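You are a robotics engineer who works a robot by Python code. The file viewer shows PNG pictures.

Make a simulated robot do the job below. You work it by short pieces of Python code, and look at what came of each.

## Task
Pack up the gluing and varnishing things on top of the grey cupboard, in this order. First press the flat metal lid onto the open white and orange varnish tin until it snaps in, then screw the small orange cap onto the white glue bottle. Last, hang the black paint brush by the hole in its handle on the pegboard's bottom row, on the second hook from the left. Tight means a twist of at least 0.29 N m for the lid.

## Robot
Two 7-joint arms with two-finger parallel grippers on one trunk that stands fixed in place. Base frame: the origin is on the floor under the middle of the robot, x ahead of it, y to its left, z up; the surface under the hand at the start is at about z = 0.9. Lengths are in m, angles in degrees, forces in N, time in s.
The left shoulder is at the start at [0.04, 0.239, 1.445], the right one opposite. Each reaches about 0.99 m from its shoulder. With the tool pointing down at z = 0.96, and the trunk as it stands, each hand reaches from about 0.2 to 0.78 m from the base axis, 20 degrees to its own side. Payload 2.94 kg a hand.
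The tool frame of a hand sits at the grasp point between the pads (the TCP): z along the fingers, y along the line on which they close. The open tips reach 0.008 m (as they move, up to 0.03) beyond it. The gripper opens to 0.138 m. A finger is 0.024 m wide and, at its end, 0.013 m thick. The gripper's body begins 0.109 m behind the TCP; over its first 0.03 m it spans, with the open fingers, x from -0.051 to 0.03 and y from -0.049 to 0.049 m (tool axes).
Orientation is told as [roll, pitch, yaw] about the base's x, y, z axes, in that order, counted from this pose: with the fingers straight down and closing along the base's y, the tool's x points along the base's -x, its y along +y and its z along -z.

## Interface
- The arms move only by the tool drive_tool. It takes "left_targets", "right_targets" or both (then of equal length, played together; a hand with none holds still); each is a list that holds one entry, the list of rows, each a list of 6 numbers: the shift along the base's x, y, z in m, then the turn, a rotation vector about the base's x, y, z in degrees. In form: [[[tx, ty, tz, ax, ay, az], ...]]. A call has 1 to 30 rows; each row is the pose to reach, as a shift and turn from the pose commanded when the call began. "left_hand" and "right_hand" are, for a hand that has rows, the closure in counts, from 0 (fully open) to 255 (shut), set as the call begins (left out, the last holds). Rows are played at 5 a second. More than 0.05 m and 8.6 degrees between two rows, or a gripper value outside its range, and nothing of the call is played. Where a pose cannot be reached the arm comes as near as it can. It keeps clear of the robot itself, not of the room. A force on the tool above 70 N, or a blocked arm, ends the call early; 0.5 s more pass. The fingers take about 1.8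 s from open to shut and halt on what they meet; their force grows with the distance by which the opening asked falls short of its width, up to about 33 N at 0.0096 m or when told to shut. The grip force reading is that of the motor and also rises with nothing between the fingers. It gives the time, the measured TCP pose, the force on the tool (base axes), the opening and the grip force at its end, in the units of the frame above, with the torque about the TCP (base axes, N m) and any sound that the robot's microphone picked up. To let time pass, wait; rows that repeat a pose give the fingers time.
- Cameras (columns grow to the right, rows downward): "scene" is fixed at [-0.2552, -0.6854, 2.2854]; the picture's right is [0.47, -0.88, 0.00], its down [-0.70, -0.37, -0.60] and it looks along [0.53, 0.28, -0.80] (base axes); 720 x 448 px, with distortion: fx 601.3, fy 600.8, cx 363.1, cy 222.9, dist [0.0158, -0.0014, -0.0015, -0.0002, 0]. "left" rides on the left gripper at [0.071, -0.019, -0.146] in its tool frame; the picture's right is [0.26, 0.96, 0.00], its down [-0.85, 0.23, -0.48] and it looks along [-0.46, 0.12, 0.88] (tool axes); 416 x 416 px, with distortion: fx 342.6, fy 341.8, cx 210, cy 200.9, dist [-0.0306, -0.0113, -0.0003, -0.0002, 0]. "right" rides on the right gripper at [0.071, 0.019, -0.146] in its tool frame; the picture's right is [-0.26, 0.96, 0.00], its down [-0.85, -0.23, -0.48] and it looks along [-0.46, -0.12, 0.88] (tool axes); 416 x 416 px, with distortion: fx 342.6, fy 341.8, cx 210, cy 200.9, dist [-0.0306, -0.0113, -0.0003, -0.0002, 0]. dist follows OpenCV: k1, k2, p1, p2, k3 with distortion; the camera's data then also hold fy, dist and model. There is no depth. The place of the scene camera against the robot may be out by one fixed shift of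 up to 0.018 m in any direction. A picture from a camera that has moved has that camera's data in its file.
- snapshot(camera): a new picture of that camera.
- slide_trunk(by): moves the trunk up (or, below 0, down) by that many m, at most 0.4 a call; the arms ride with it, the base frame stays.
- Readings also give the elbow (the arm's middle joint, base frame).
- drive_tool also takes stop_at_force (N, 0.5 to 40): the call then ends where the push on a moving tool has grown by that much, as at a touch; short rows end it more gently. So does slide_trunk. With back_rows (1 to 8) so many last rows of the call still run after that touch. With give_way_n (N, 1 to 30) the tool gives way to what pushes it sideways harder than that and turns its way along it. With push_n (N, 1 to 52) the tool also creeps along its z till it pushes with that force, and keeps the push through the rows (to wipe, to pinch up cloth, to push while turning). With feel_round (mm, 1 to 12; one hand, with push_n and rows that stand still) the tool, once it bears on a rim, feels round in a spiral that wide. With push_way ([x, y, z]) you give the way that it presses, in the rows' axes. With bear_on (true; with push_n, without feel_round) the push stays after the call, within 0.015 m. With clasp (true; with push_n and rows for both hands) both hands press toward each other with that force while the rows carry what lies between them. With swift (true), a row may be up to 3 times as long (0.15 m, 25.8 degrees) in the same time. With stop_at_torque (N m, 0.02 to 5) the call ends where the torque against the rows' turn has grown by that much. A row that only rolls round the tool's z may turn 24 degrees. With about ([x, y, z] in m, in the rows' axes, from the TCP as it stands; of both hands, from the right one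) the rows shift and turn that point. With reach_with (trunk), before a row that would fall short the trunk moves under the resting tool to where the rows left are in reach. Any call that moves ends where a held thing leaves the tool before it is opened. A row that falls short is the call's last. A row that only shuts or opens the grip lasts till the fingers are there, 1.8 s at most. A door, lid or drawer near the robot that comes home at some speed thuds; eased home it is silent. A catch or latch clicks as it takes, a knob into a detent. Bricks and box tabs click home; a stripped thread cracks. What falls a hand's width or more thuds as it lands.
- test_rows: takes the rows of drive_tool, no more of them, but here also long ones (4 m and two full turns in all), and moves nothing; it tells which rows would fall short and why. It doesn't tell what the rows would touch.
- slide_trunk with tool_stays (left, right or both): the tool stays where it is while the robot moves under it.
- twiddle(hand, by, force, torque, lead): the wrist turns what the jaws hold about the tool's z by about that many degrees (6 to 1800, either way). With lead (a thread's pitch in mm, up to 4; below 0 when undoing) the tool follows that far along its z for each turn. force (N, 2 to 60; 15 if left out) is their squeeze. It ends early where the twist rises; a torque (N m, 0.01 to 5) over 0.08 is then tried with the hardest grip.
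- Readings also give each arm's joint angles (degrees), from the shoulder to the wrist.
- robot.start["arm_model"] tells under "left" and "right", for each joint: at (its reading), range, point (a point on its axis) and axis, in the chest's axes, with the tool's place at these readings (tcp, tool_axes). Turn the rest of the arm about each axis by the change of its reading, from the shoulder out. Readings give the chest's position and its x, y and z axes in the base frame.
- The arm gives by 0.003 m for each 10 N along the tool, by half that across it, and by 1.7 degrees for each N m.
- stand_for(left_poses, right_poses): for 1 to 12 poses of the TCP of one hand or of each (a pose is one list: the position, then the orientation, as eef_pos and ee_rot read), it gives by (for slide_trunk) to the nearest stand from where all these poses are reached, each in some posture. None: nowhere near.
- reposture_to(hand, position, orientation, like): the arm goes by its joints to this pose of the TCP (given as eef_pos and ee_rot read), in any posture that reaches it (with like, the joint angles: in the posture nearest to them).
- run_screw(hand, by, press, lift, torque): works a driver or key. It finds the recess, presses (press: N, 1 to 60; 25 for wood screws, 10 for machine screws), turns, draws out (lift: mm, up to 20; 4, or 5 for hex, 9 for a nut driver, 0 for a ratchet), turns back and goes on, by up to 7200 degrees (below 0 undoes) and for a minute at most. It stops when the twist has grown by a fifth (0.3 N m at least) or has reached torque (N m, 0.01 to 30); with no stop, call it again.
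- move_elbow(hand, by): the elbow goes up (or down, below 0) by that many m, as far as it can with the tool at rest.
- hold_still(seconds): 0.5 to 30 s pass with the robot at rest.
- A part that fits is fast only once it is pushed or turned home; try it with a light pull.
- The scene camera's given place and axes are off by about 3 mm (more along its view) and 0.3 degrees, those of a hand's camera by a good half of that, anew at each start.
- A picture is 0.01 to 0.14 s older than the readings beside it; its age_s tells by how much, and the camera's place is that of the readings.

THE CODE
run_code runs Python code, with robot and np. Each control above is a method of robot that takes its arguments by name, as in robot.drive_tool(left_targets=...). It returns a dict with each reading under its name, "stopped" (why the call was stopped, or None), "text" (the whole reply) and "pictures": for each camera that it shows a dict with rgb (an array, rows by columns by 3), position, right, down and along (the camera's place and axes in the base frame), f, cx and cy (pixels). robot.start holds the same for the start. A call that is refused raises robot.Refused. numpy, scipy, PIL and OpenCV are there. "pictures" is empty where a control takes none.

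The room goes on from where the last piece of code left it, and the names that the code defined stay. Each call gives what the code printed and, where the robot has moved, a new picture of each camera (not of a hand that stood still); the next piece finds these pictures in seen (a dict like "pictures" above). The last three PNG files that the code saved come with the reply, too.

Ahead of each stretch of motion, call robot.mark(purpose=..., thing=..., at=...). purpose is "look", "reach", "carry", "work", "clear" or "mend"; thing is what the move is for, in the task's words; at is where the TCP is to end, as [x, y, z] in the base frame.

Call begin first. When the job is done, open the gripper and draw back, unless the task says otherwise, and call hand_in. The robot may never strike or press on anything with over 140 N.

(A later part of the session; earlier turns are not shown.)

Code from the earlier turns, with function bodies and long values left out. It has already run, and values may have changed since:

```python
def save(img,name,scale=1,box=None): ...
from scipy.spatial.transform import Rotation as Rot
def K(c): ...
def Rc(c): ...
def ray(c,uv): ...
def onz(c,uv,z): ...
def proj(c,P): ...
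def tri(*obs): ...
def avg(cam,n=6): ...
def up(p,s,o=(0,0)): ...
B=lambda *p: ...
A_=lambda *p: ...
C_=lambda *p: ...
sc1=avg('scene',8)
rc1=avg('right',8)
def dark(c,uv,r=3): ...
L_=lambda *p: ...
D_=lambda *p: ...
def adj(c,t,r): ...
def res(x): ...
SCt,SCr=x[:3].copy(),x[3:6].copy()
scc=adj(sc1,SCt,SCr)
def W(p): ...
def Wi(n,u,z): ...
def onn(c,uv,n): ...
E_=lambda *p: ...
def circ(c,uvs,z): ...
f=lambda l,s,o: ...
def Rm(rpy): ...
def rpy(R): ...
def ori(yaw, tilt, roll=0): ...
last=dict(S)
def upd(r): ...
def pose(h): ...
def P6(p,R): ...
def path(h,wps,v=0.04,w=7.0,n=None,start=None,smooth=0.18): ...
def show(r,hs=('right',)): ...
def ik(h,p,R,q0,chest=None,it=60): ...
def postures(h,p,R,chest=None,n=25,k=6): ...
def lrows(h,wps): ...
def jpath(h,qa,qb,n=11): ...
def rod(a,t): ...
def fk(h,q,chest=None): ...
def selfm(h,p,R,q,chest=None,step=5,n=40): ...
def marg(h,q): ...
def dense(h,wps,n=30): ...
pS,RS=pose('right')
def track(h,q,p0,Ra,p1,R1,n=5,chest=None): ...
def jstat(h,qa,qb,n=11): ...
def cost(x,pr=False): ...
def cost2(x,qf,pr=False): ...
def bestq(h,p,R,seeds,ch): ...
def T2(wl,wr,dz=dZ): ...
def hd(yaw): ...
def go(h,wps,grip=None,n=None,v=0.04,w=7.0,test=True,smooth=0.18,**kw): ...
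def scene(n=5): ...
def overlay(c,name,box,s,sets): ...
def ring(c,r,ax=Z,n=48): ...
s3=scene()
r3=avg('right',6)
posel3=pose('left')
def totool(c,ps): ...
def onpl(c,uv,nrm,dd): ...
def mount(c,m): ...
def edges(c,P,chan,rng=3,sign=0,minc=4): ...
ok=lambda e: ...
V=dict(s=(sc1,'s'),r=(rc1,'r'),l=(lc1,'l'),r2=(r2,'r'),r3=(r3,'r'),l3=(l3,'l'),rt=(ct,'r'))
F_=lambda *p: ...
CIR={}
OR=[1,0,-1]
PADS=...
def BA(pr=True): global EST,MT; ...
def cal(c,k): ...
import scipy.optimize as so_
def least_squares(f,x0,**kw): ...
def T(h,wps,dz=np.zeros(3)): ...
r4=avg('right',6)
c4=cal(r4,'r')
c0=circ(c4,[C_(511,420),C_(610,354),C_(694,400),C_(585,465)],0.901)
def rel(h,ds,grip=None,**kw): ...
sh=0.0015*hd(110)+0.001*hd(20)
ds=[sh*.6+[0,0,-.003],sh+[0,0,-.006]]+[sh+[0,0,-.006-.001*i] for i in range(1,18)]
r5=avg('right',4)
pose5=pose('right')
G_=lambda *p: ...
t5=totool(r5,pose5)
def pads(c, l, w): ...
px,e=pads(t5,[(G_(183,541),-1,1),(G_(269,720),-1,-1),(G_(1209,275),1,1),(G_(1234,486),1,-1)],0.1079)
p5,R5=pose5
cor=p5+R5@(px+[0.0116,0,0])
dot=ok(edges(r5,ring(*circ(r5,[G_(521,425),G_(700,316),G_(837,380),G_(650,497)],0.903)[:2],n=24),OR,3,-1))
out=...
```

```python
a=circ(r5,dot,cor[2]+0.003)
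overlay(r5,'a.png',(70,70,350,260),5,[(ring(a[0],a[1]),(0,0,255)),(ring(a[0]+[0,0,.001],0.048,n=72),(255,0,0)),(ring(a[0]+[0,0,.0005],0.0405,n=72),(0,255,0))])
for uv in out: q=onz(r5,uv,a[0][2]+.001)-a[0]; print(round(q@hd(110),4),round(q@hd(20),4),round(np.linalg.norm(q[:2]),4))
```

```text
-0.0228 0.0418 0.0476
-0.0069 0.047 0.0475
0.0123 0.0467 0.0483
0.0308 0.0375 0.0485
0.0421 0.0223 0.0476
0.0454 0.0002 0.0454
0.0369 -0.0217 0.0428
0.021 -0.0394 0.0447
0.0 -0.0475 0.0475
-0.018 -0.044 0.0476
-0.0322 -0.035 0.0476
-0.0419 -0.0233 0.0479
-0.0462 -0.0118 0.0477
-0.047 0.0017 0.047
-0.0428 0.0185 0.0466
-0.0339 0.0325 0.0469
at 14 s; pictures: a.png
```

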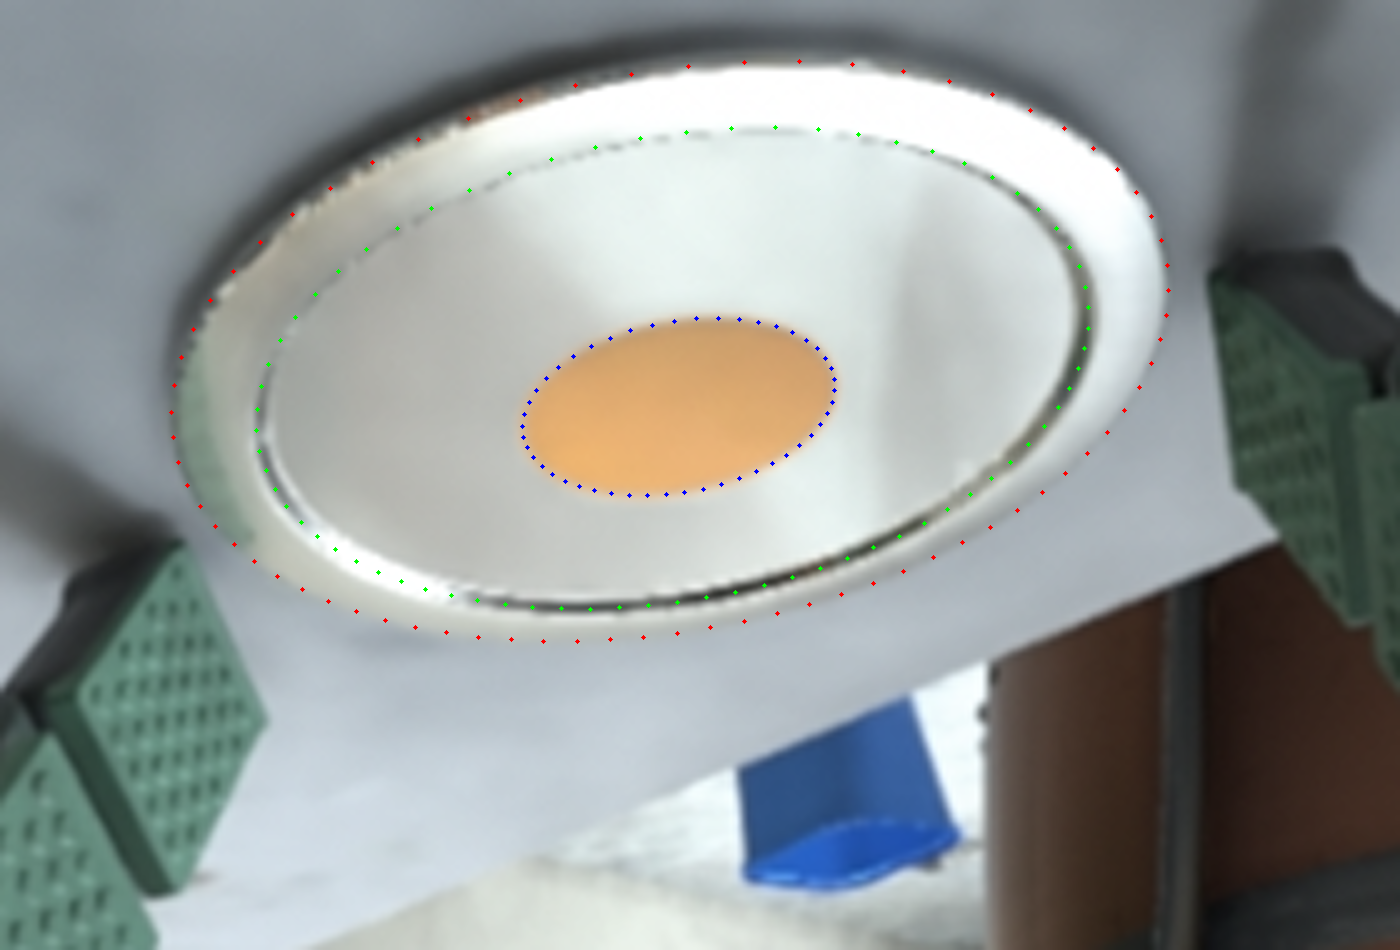

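```python
d=-0.0045*hd(110)-0.0006*hd(20)+[0,0,0.0021]
r=rel('right',[d*[.5,.5,1],d])
r=rel('right',[[0,0,0]]*2,grip=88)
r6=avg('right',4); pose6=pose('right'); save(r6['rgb'],'a.png',5,(70,70,350,260))
```

```text
t 14.9 stopped None
right [0.3695, -0.3317, 0.9242] W [0.496  0.0241 0.9242] [0.1, -38.0, 109.9] F [1.2, 0.3, 0.0] M [0.03, -0.04, 0.03] w 0.1079 0.0 q [141.4, 20.9, 129.4, 130.7, 46.6, 85.3, -24.2] elbowW [0.4169 0.1316 1.3538]
  > right joints allow a turn about the tool's z of: [10.0, -190.0]
t 15.9 stopped None
right [0.3707, -0.3311, 0.9248] W [0.4964 0.0254 0.9248] [0.1, -38.0, 109.9] F [0.3, 0.4, -0.4] M [0.01, 0.0, -0.02] w 0.1042 33.3 q [141.4, 20.9, 129.4, 130.6, 46.5, 85.4, -24.1] elbowW [0.4169 0.1316 1.3538]
  > right joints allow a turn about the tool's z of: [10.0, -190.0]
at 16 s; pictures: scene, right, a.png
```

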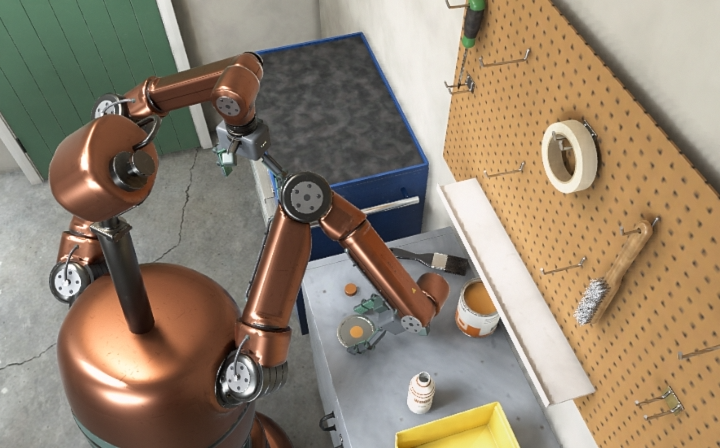

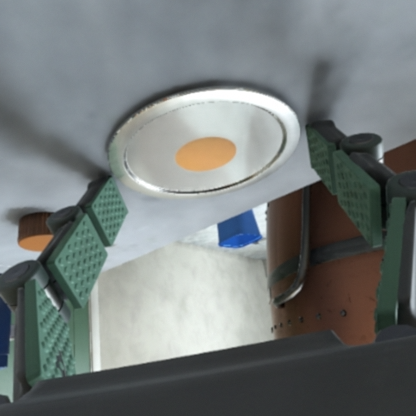

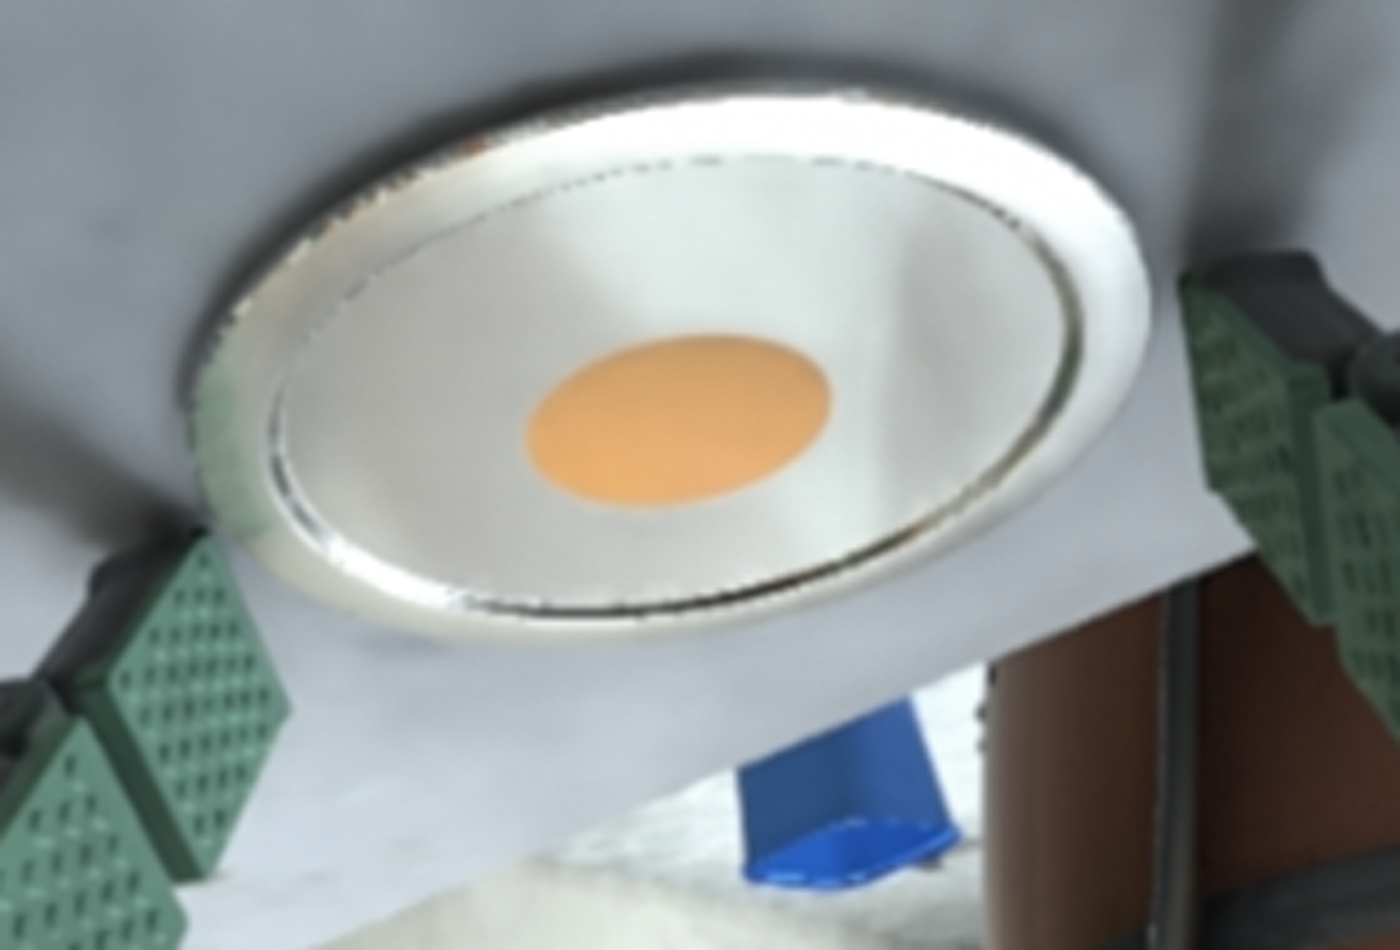

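```python
robot.mark(purpose='carry',thing='flat metal lid',at=[0.541,-0.576,1.035])
p,R=pose('right')
r=go('right',[(p+[0,0,0.02],None),(p+Wi(0.005,0.012,0.06),ori(104,38))],n=6)
r7=avg('right',4); pose7=pose('right'); save(r7['rgb'],'a.png',5,(70,70,350,260))
```

```text
t 17.6 stopped None
right [0.3829, -0.3266, 0.9843] W [0.5019 0.0372 0.9843] [0.2, -37.7, 104.2] F [-0.2, -0.7, -0.5] M [0.0, 0.01, 0.01] w 0.1042 32.7 q [146.6, 18.4, 123.6, 129.3, 44.1, 92.8, -16.9] elbowW [0.3831 0.1251 1.3725]
  > right joints allow a turn about the tool's z of: [20.0, -180.0]
at 18 s; pictures: scene, right, a.png
```

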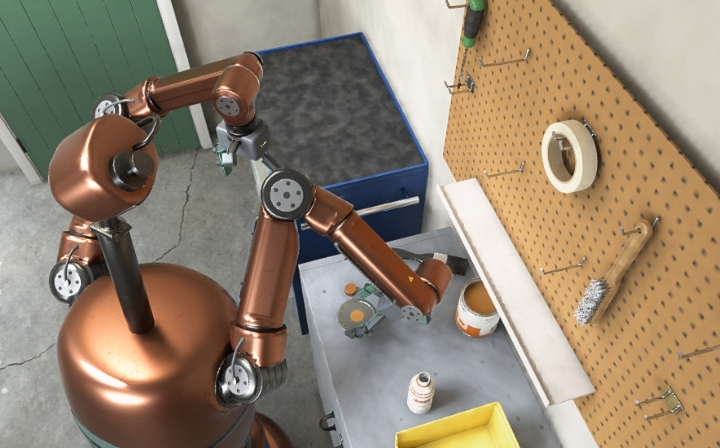

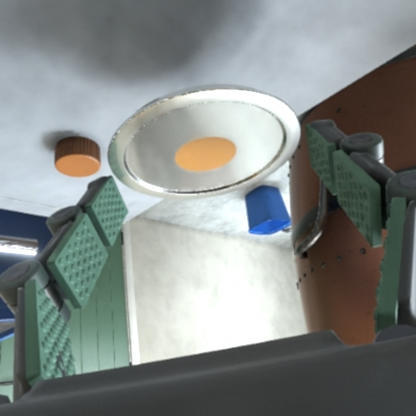

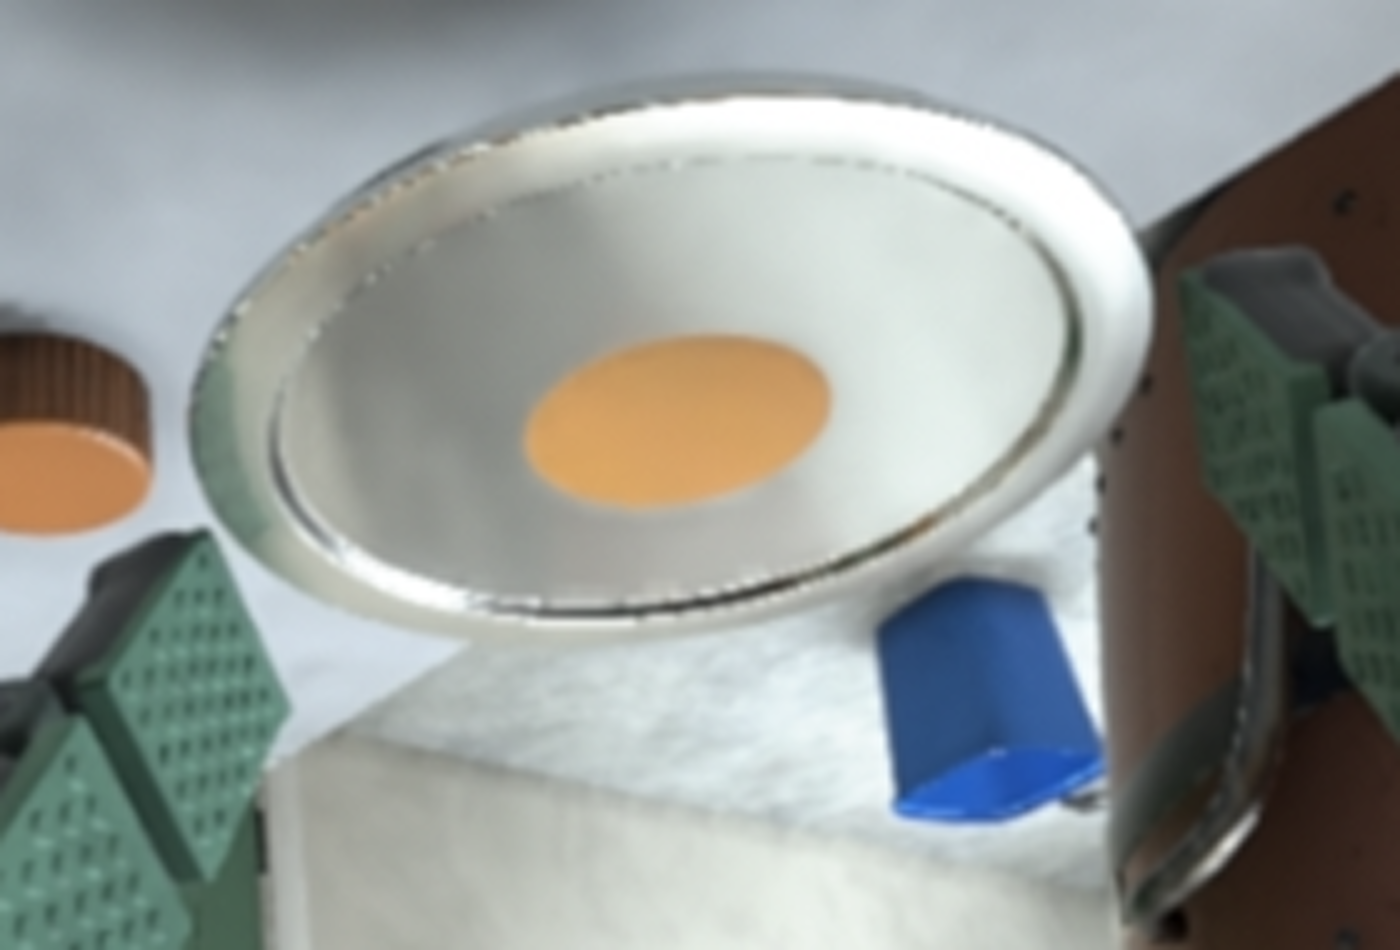

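```python
s7=avg('scene',6)
def boxpts(ps,x,y,z,n=12):
    p,R=ps; P=[]
    for a in x:
        for b in y: P+= [[a,b,t] for t in np.linspace(*z,n)]
    for c in z:
        for a in x: P+=[[a,t,c] for t in np.linspace(*y,n)]
        for b in y: P+=[[t,b,c] for t in np.linspace(*x,n)]
    return p+np.array(P)@R.T
def tring(ps,z,r): return ring(ps[0]+ps[1][:,2]*z,r,ps[1][:,2])
pose0=(pS,RS)
overlay(scc,'a.png',(440,20,600,160),8,[(boxpts(pose0,(-.051,.03),(-.049,.049),(-.109,-.18)),(255,0,0)),(tring(pose0,-.2,.035),(0,255,0))])
overlay(s3,'b.png',(190,50,300,190),8,[(boxpts(posel3,(-.051,.03),(-.049,.049),(-.109,-.18)),(255,0,0)),(tring(posel3,-.2,.035),(0,255,0))])
def ln(n,z): return np.array([Wi(n,u,z) for u in np.arange(-.376,.17,.01)])
overlay(scc,'c.png',(490,340,610,420),10,[(ln(0.724,1.222),(255,0,0)),(ln(0.724,1.24),(0,0,255)),(ln(0.824,1.224),(0,255,0))])
```

```text
at 18 s; pictures: a.png, b.png, c.png
```

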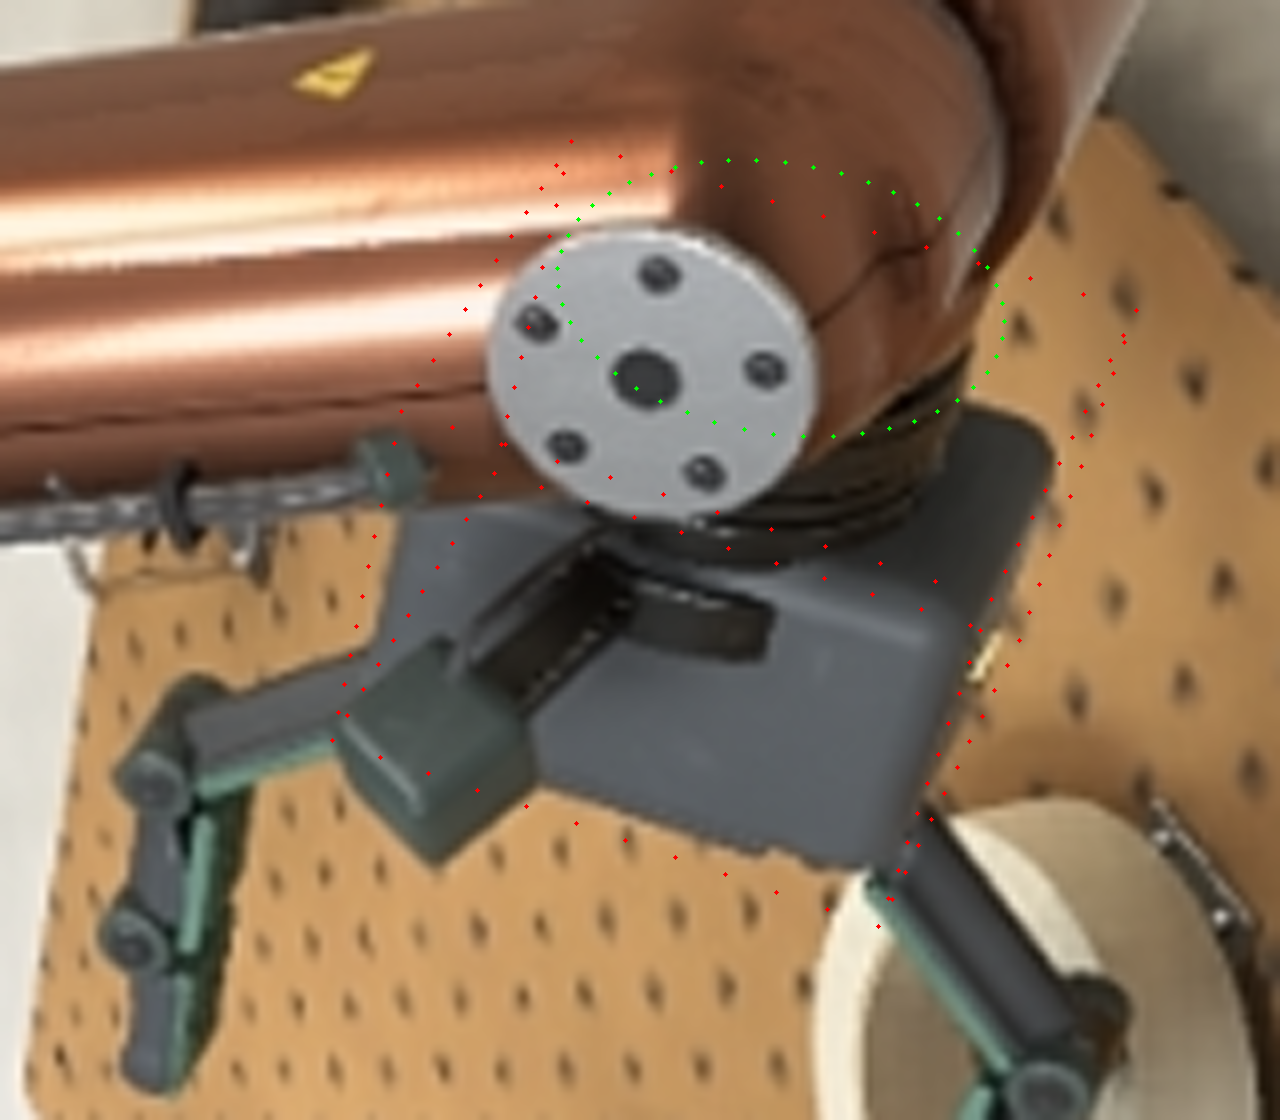

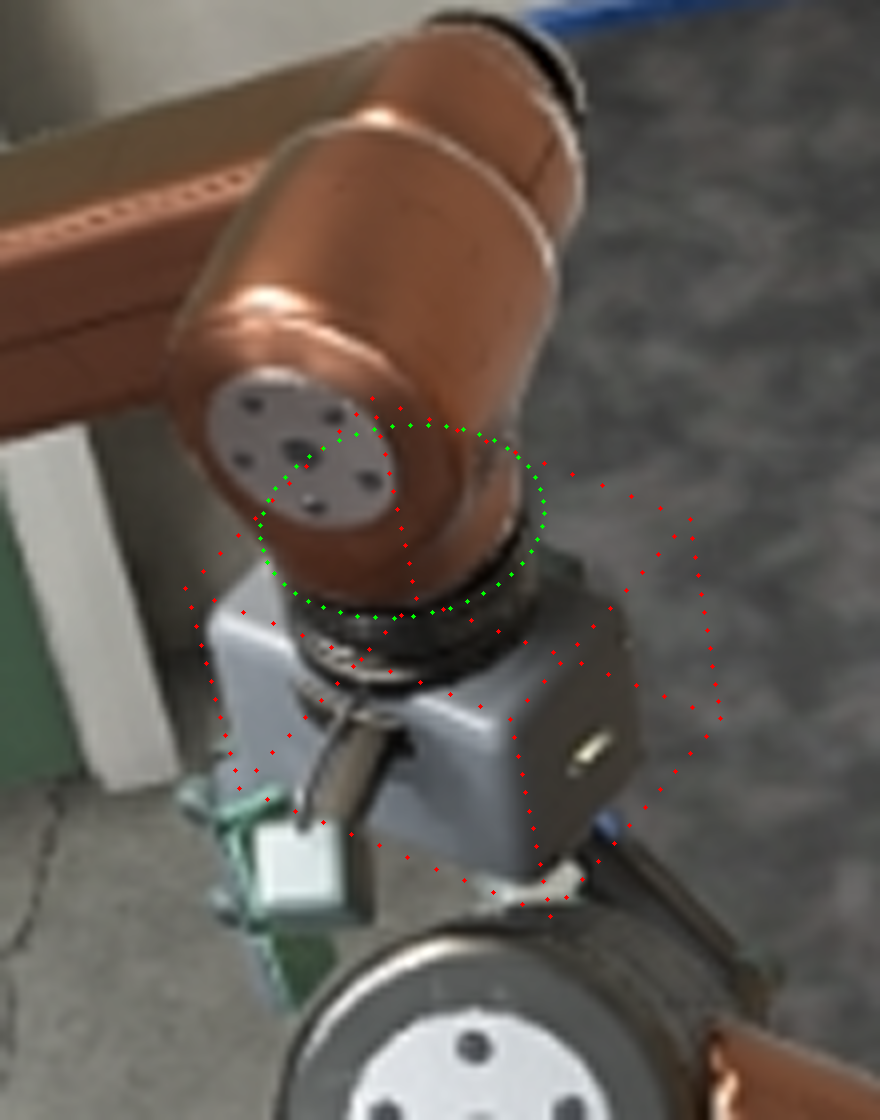

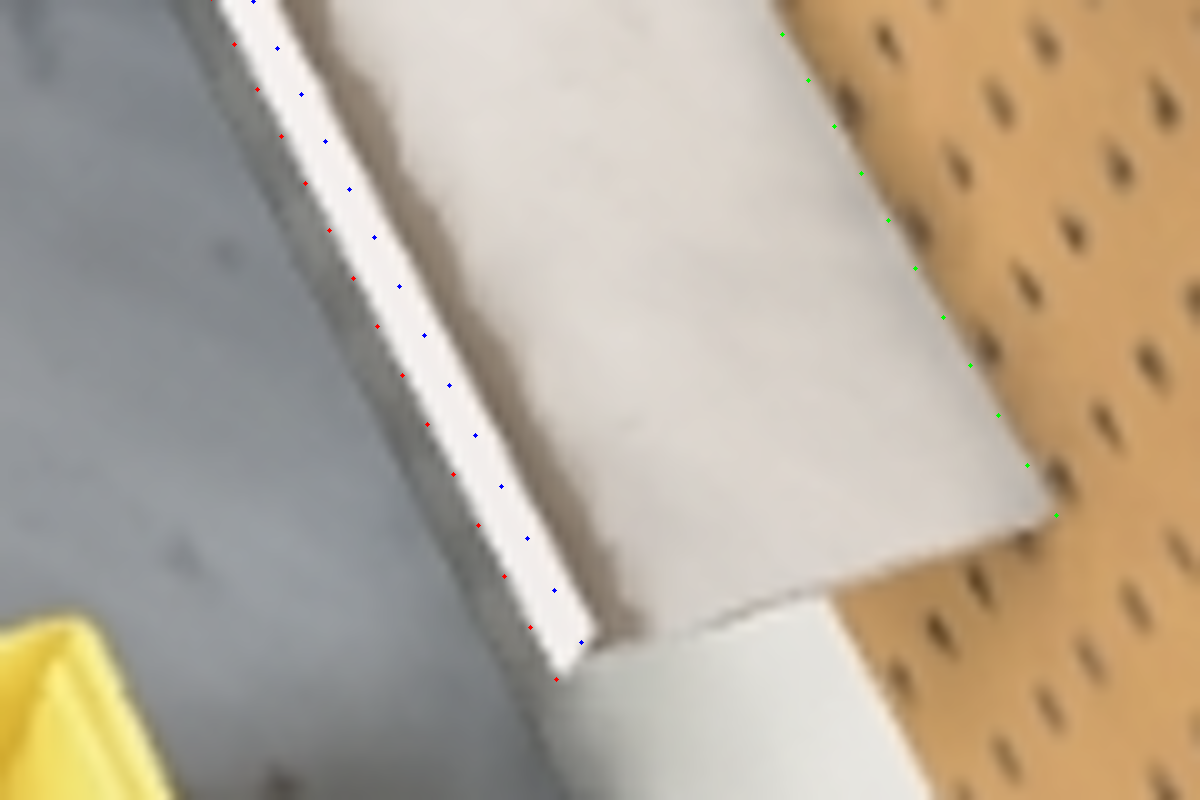

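```python
cs=cal(sc1,'s')
tt=f([(480,152),(380,175),(290,250),(250,360),(265,460),(330,550),(430,608),(540,622),(640,605),(700,578)],12,(440,265))
sets=[]
for z,col in((1.0,(255,0,0)),(1.01,(0,255,0)),(1.02,(0,0,255))):
    c=circ(scc,tt,z); print(c,circ(cs,tt,z)); sets.append((ring(c[0],c[1]),col))
overlay(rc1,'a.png',(195,75,260,125),16,sets)
p,R=pose('right')
wps=[(Wi(0.545,0.09,1.035),ori(75,38)),(Wi(0.64,0.105,1.056),ori(35,38)),(Wi(0.72,0.065,1.056),ori(0,38)),(Wi(0.765,0.005,1.055),ori(-27,38)),(Wi(0.778,-0.029,1.054),ori(-40,38))]
rows=path('right',wps,n=27); print(robot.test_rows(right_targets=[rows])['text'])
def sim(h,rows,every=3):
    p0,Ra=pose(h); q=np.array(last[h+'_joint angles'])
    for i,rw in enumerate(rows):
        R=Rot.from_rotvec(rw[3:],degrees=True).as_matrix()@Ra; q,e=ik(h,p0+rw[:3],R,q); pp,RR,J,Ax=fk(h,q)
        if i%every==every-1 or i==len(rows)-1: print(i,q.round(0),'tcp',W(pp).round(3),'wr',W(J[5]).round(3),'hub',W(J[5]+(-.105 if h=='right' else .105)*Ax[5]).round(3),'elb',W(J[3]).round(2),round(e,3))
sim('right',rows); print(np.abs(np.diff(np.array(rows),axis=0)).max(0))
```

```text
(array([ 0.5503, -0.5784,  1.    ]), np.float64(0.0548), np.float64(0.001)) (array([ 0.5488, -0.5773,  1.    ]), np.float64(0.0548), np.float64(0.001))
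(array([ 0.5441, -0.5791,  1.01  ]), np.float64(0.0544), np.float64(0.001)) (array([ 0.5425, -0.578 ,  1.01  ]), np.float64(0.0544), np.float64(0.001))
(array([ 0.5378, -0.5799,  1.02  ]), np.float64(0.0539), np.float64(0.001)) (array([ 0.5363, -0.5788,  1.02  ]), np.float64(0.054), np.float64(0.001))
every row is in reach
2 [147.  17. 122. 130.  50.  96.  -8.] tcp [0.519 0.058 1.004] wr [ 0.635 -0.048  1.207] hub [ 0.557 -0.118  1.216] elb [0.38 0.13 1.38] 0.0
5 [148.  14. 119. 131.  60. 100.   8.] tcp [0.545 0.088 1.033] wr [ 0.625 -0.049  1.235] hub [ 0.54  -0.111  1.227] elb [0.36 0.14 1.38] 0.0
8 [147.  12. 117. 132.  70. 100.  21.] tcp [0.585 0.096 1.044] wr [ 0.62  -0.058  1.246] hub [ 0.531 -0.109  1.223] elb [0.36 0.15 1.37] 0.0
11 [145.   9. 116. 133.  81.  97.  36.] tcp [0.626 0.103 1.053] wr [ 0.614 -0.055  1.255] hub [ 0.526 -0.097  1.217] elb [0.35 0.17 1.35] 0.0
14 [143.   7. 114. 134.  90.  92.  50.] tcp [0.666 0.092 1.056] wr [ 0.608 -0.055  1.259] hub [ 0.522 -0.089  1.209] elb [0.35 0.18 1.34] 0.0
17 [140.   5. 114. 134.  98.  86.  65.] tcp [0.706 0.072 1.056] wr [ 0.606 -0.051  1.259] hub [ 0.524 -0.081  1.2  ] elb [0.35 0.19 1.32] 0.0
20 [137.   4. 112. 134. 103.  78.  79.] tcp [0.739 0.04  1.056] wr [ 0.607 -0.047  1.258] hub [ 0.528 -0.075  1.195] elb [0.35 0.2  1.3 ] 0.0
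23 [134.   3. 110. 133. 105.  70.  94.] tcp [0.766 0.001 1.055] wr [ 0.614 -0.043  1.257] hub [ 0.537 -0.074  1.193] elb [0.36 0.21 1.28] 0.0
26 [132.   3. 109. 132. 104.  65. 105.] tcp [ 0.778 -0.029  1.054] wr [ 0.62  -0.042  1.257] hub [ 0.543 -0.075  1.194] elb [0.37 0.21 1.27] 0.0
[0.0133 0.0159 0.01   0.0595 0.0318 5.773 ]
at 18 s; pictures: scene, a.png
```

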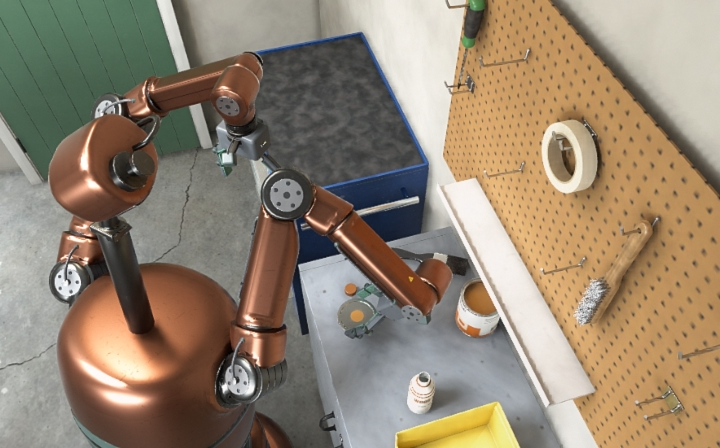

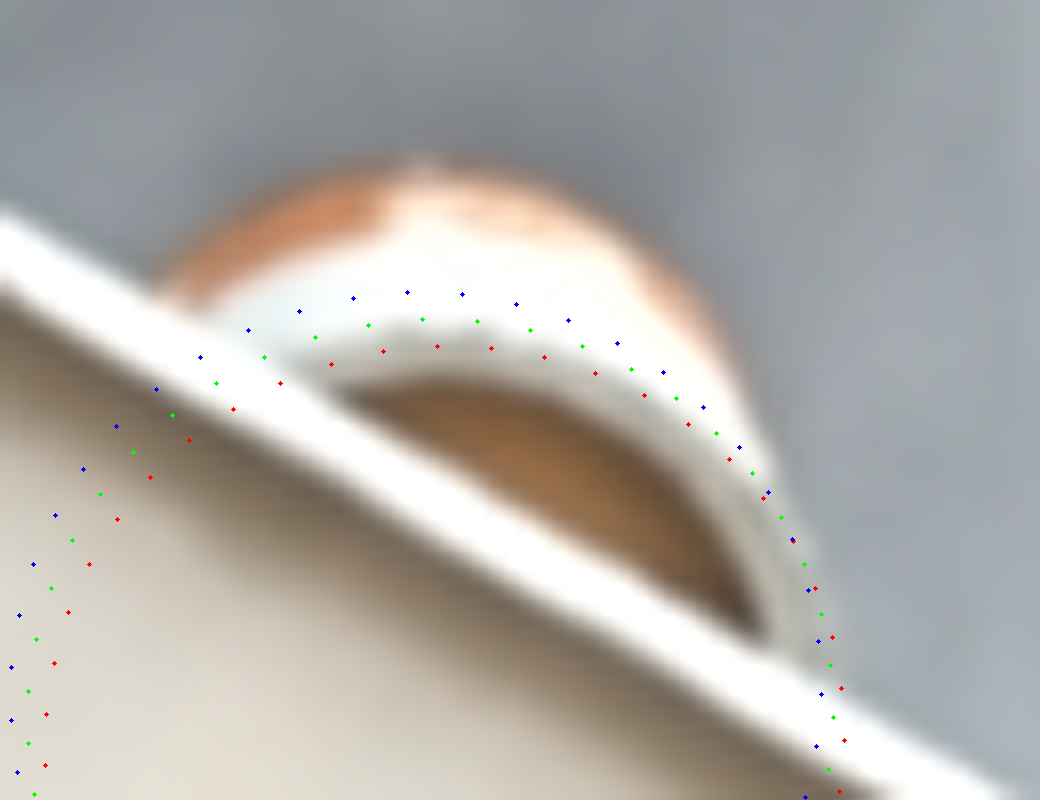

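```python
wps=[(Wi(0.545,0.09,1.035),ori(75,38)),(Wi(0.64,0.105,1.056),ori(35,38)),(Wi(0.72,0.065,1.056),ori(0,38)),(Wi(0.752,0.03,1.055),ori(-22,38))]
r=go('right',wps,n=23)
r8=avg('right',6); pose8=pose('right'); s8=avg('scene',6); save(r8['rgb'],'a.png',3); save(s8['rgb'],'b.png',8,(390,220,540,350))
```

```text
t 23.6 stopped None
right [0.5544, -0.5057, 1.055] W [0.7498 0.0305 1.055 ] [-0.2, -38.2, -22.1] F [-0.7, 0.1, -0.6] M [0.03, 0.01, 0.0] w 0.1042 32.6 q [157.4, 13.4, 130.8, 134.0, 100.3, 45.1, 83.9] elbowW [0.3132 0.1178 1.4073]
  > right joints allow a turn about the tool's z of: [90.0, 0.0]
at 24 s; pictures: scene, right, a.png, b.png
```

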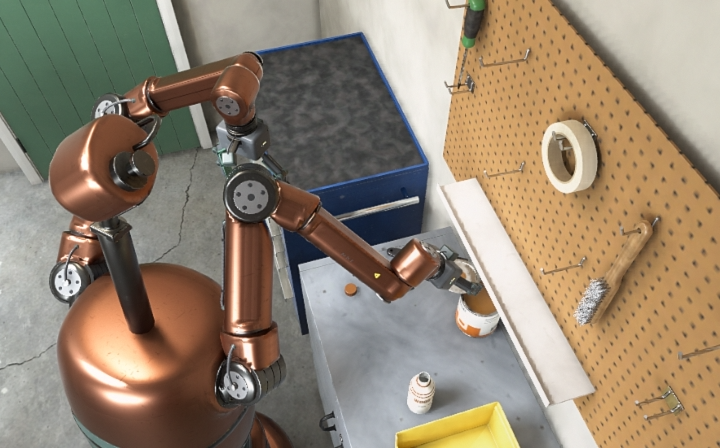

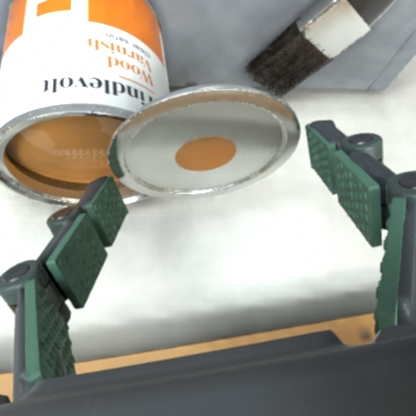

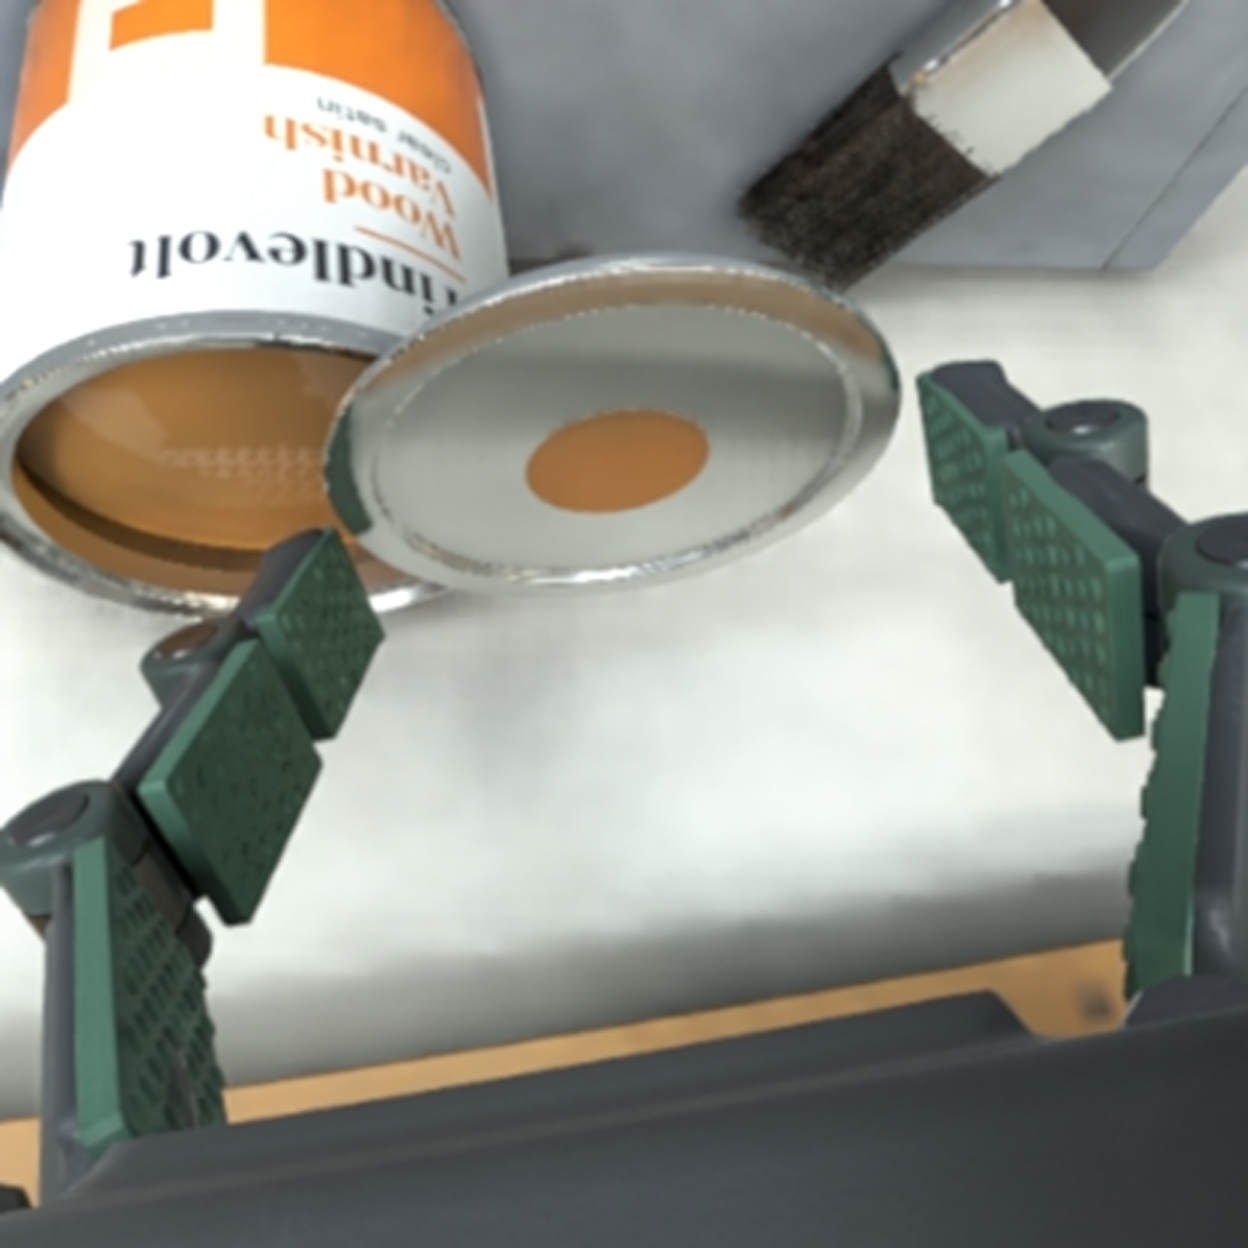

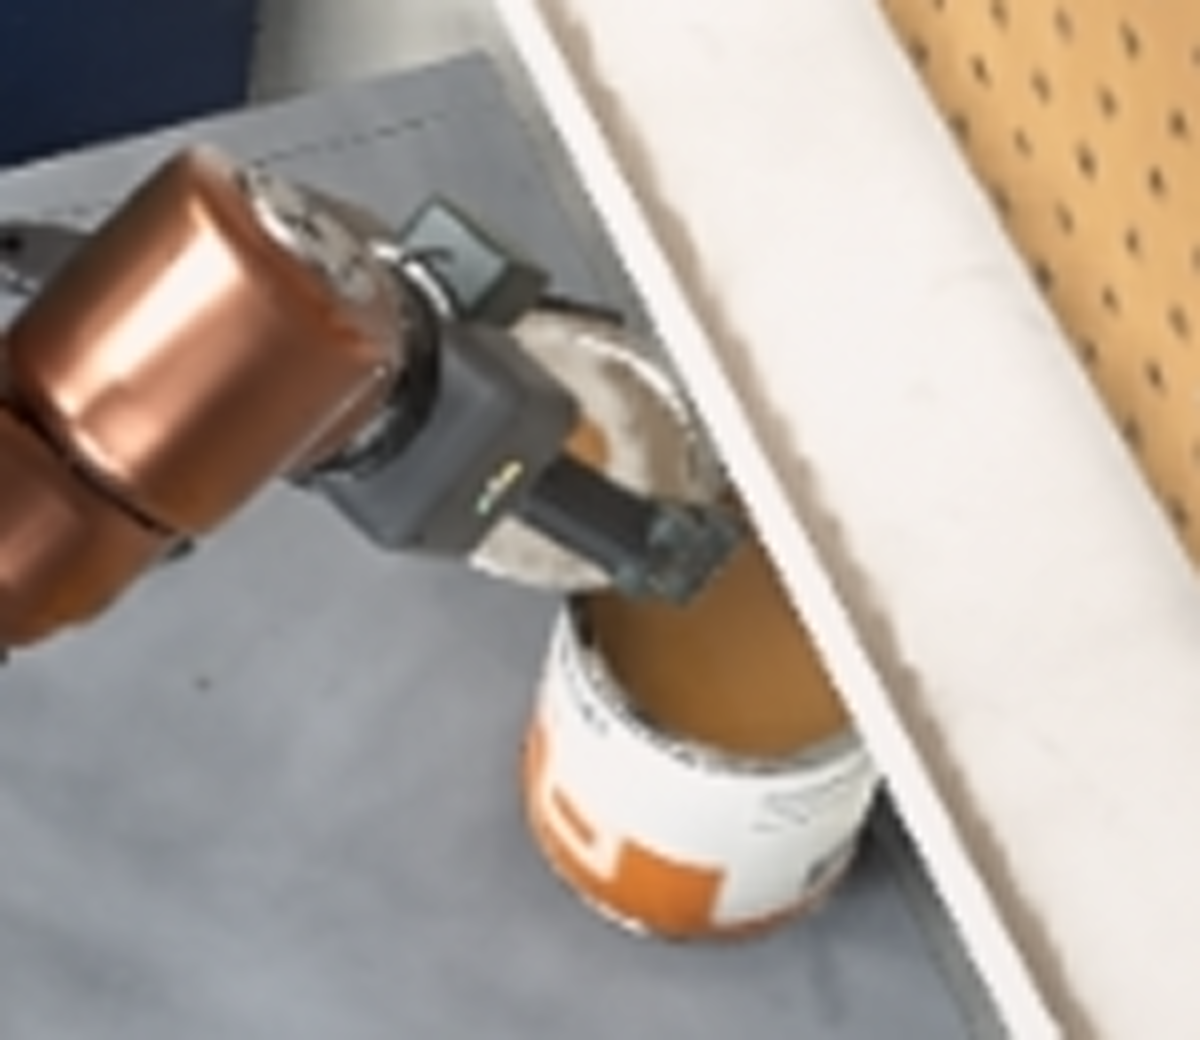

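```python
cs8=adj(s8,SCt,SCr); p8,R8=pose8
overlay(cs8,'a.png',(390,220,540,350),8,[(boxpts(pose8,(-.03,.03),(-.046,.046),(-.109,-.17)),(255,0,0)),(np.array([r8['position']]),(0,255,0)),(p8+np.array([[x,0,z] for x in(-.04,-.05,-.06,-.07) for z in(-.13,-.15,-.17)])@R8.T,(255,255,0))])
overlay(adj(s7,SCt,SCr),'b.png',(330,250,460,350),10,[(boxpts(pose7,(-.03,.03),(-.046,.046),(-.109,-.17)),(255,0,0)),(pose7[0]+np.array([[x,0,z] for x in(-.04,-.05,-.06,-.07) for z in(-.13,-.15,-.17)])@pose7[1].T,(255,255,0))])
save(r8['rgb'],'c.png',7,(0,70,200,220))
```

```text
at 24 s; pictures: a.png, b.png, c.png
```

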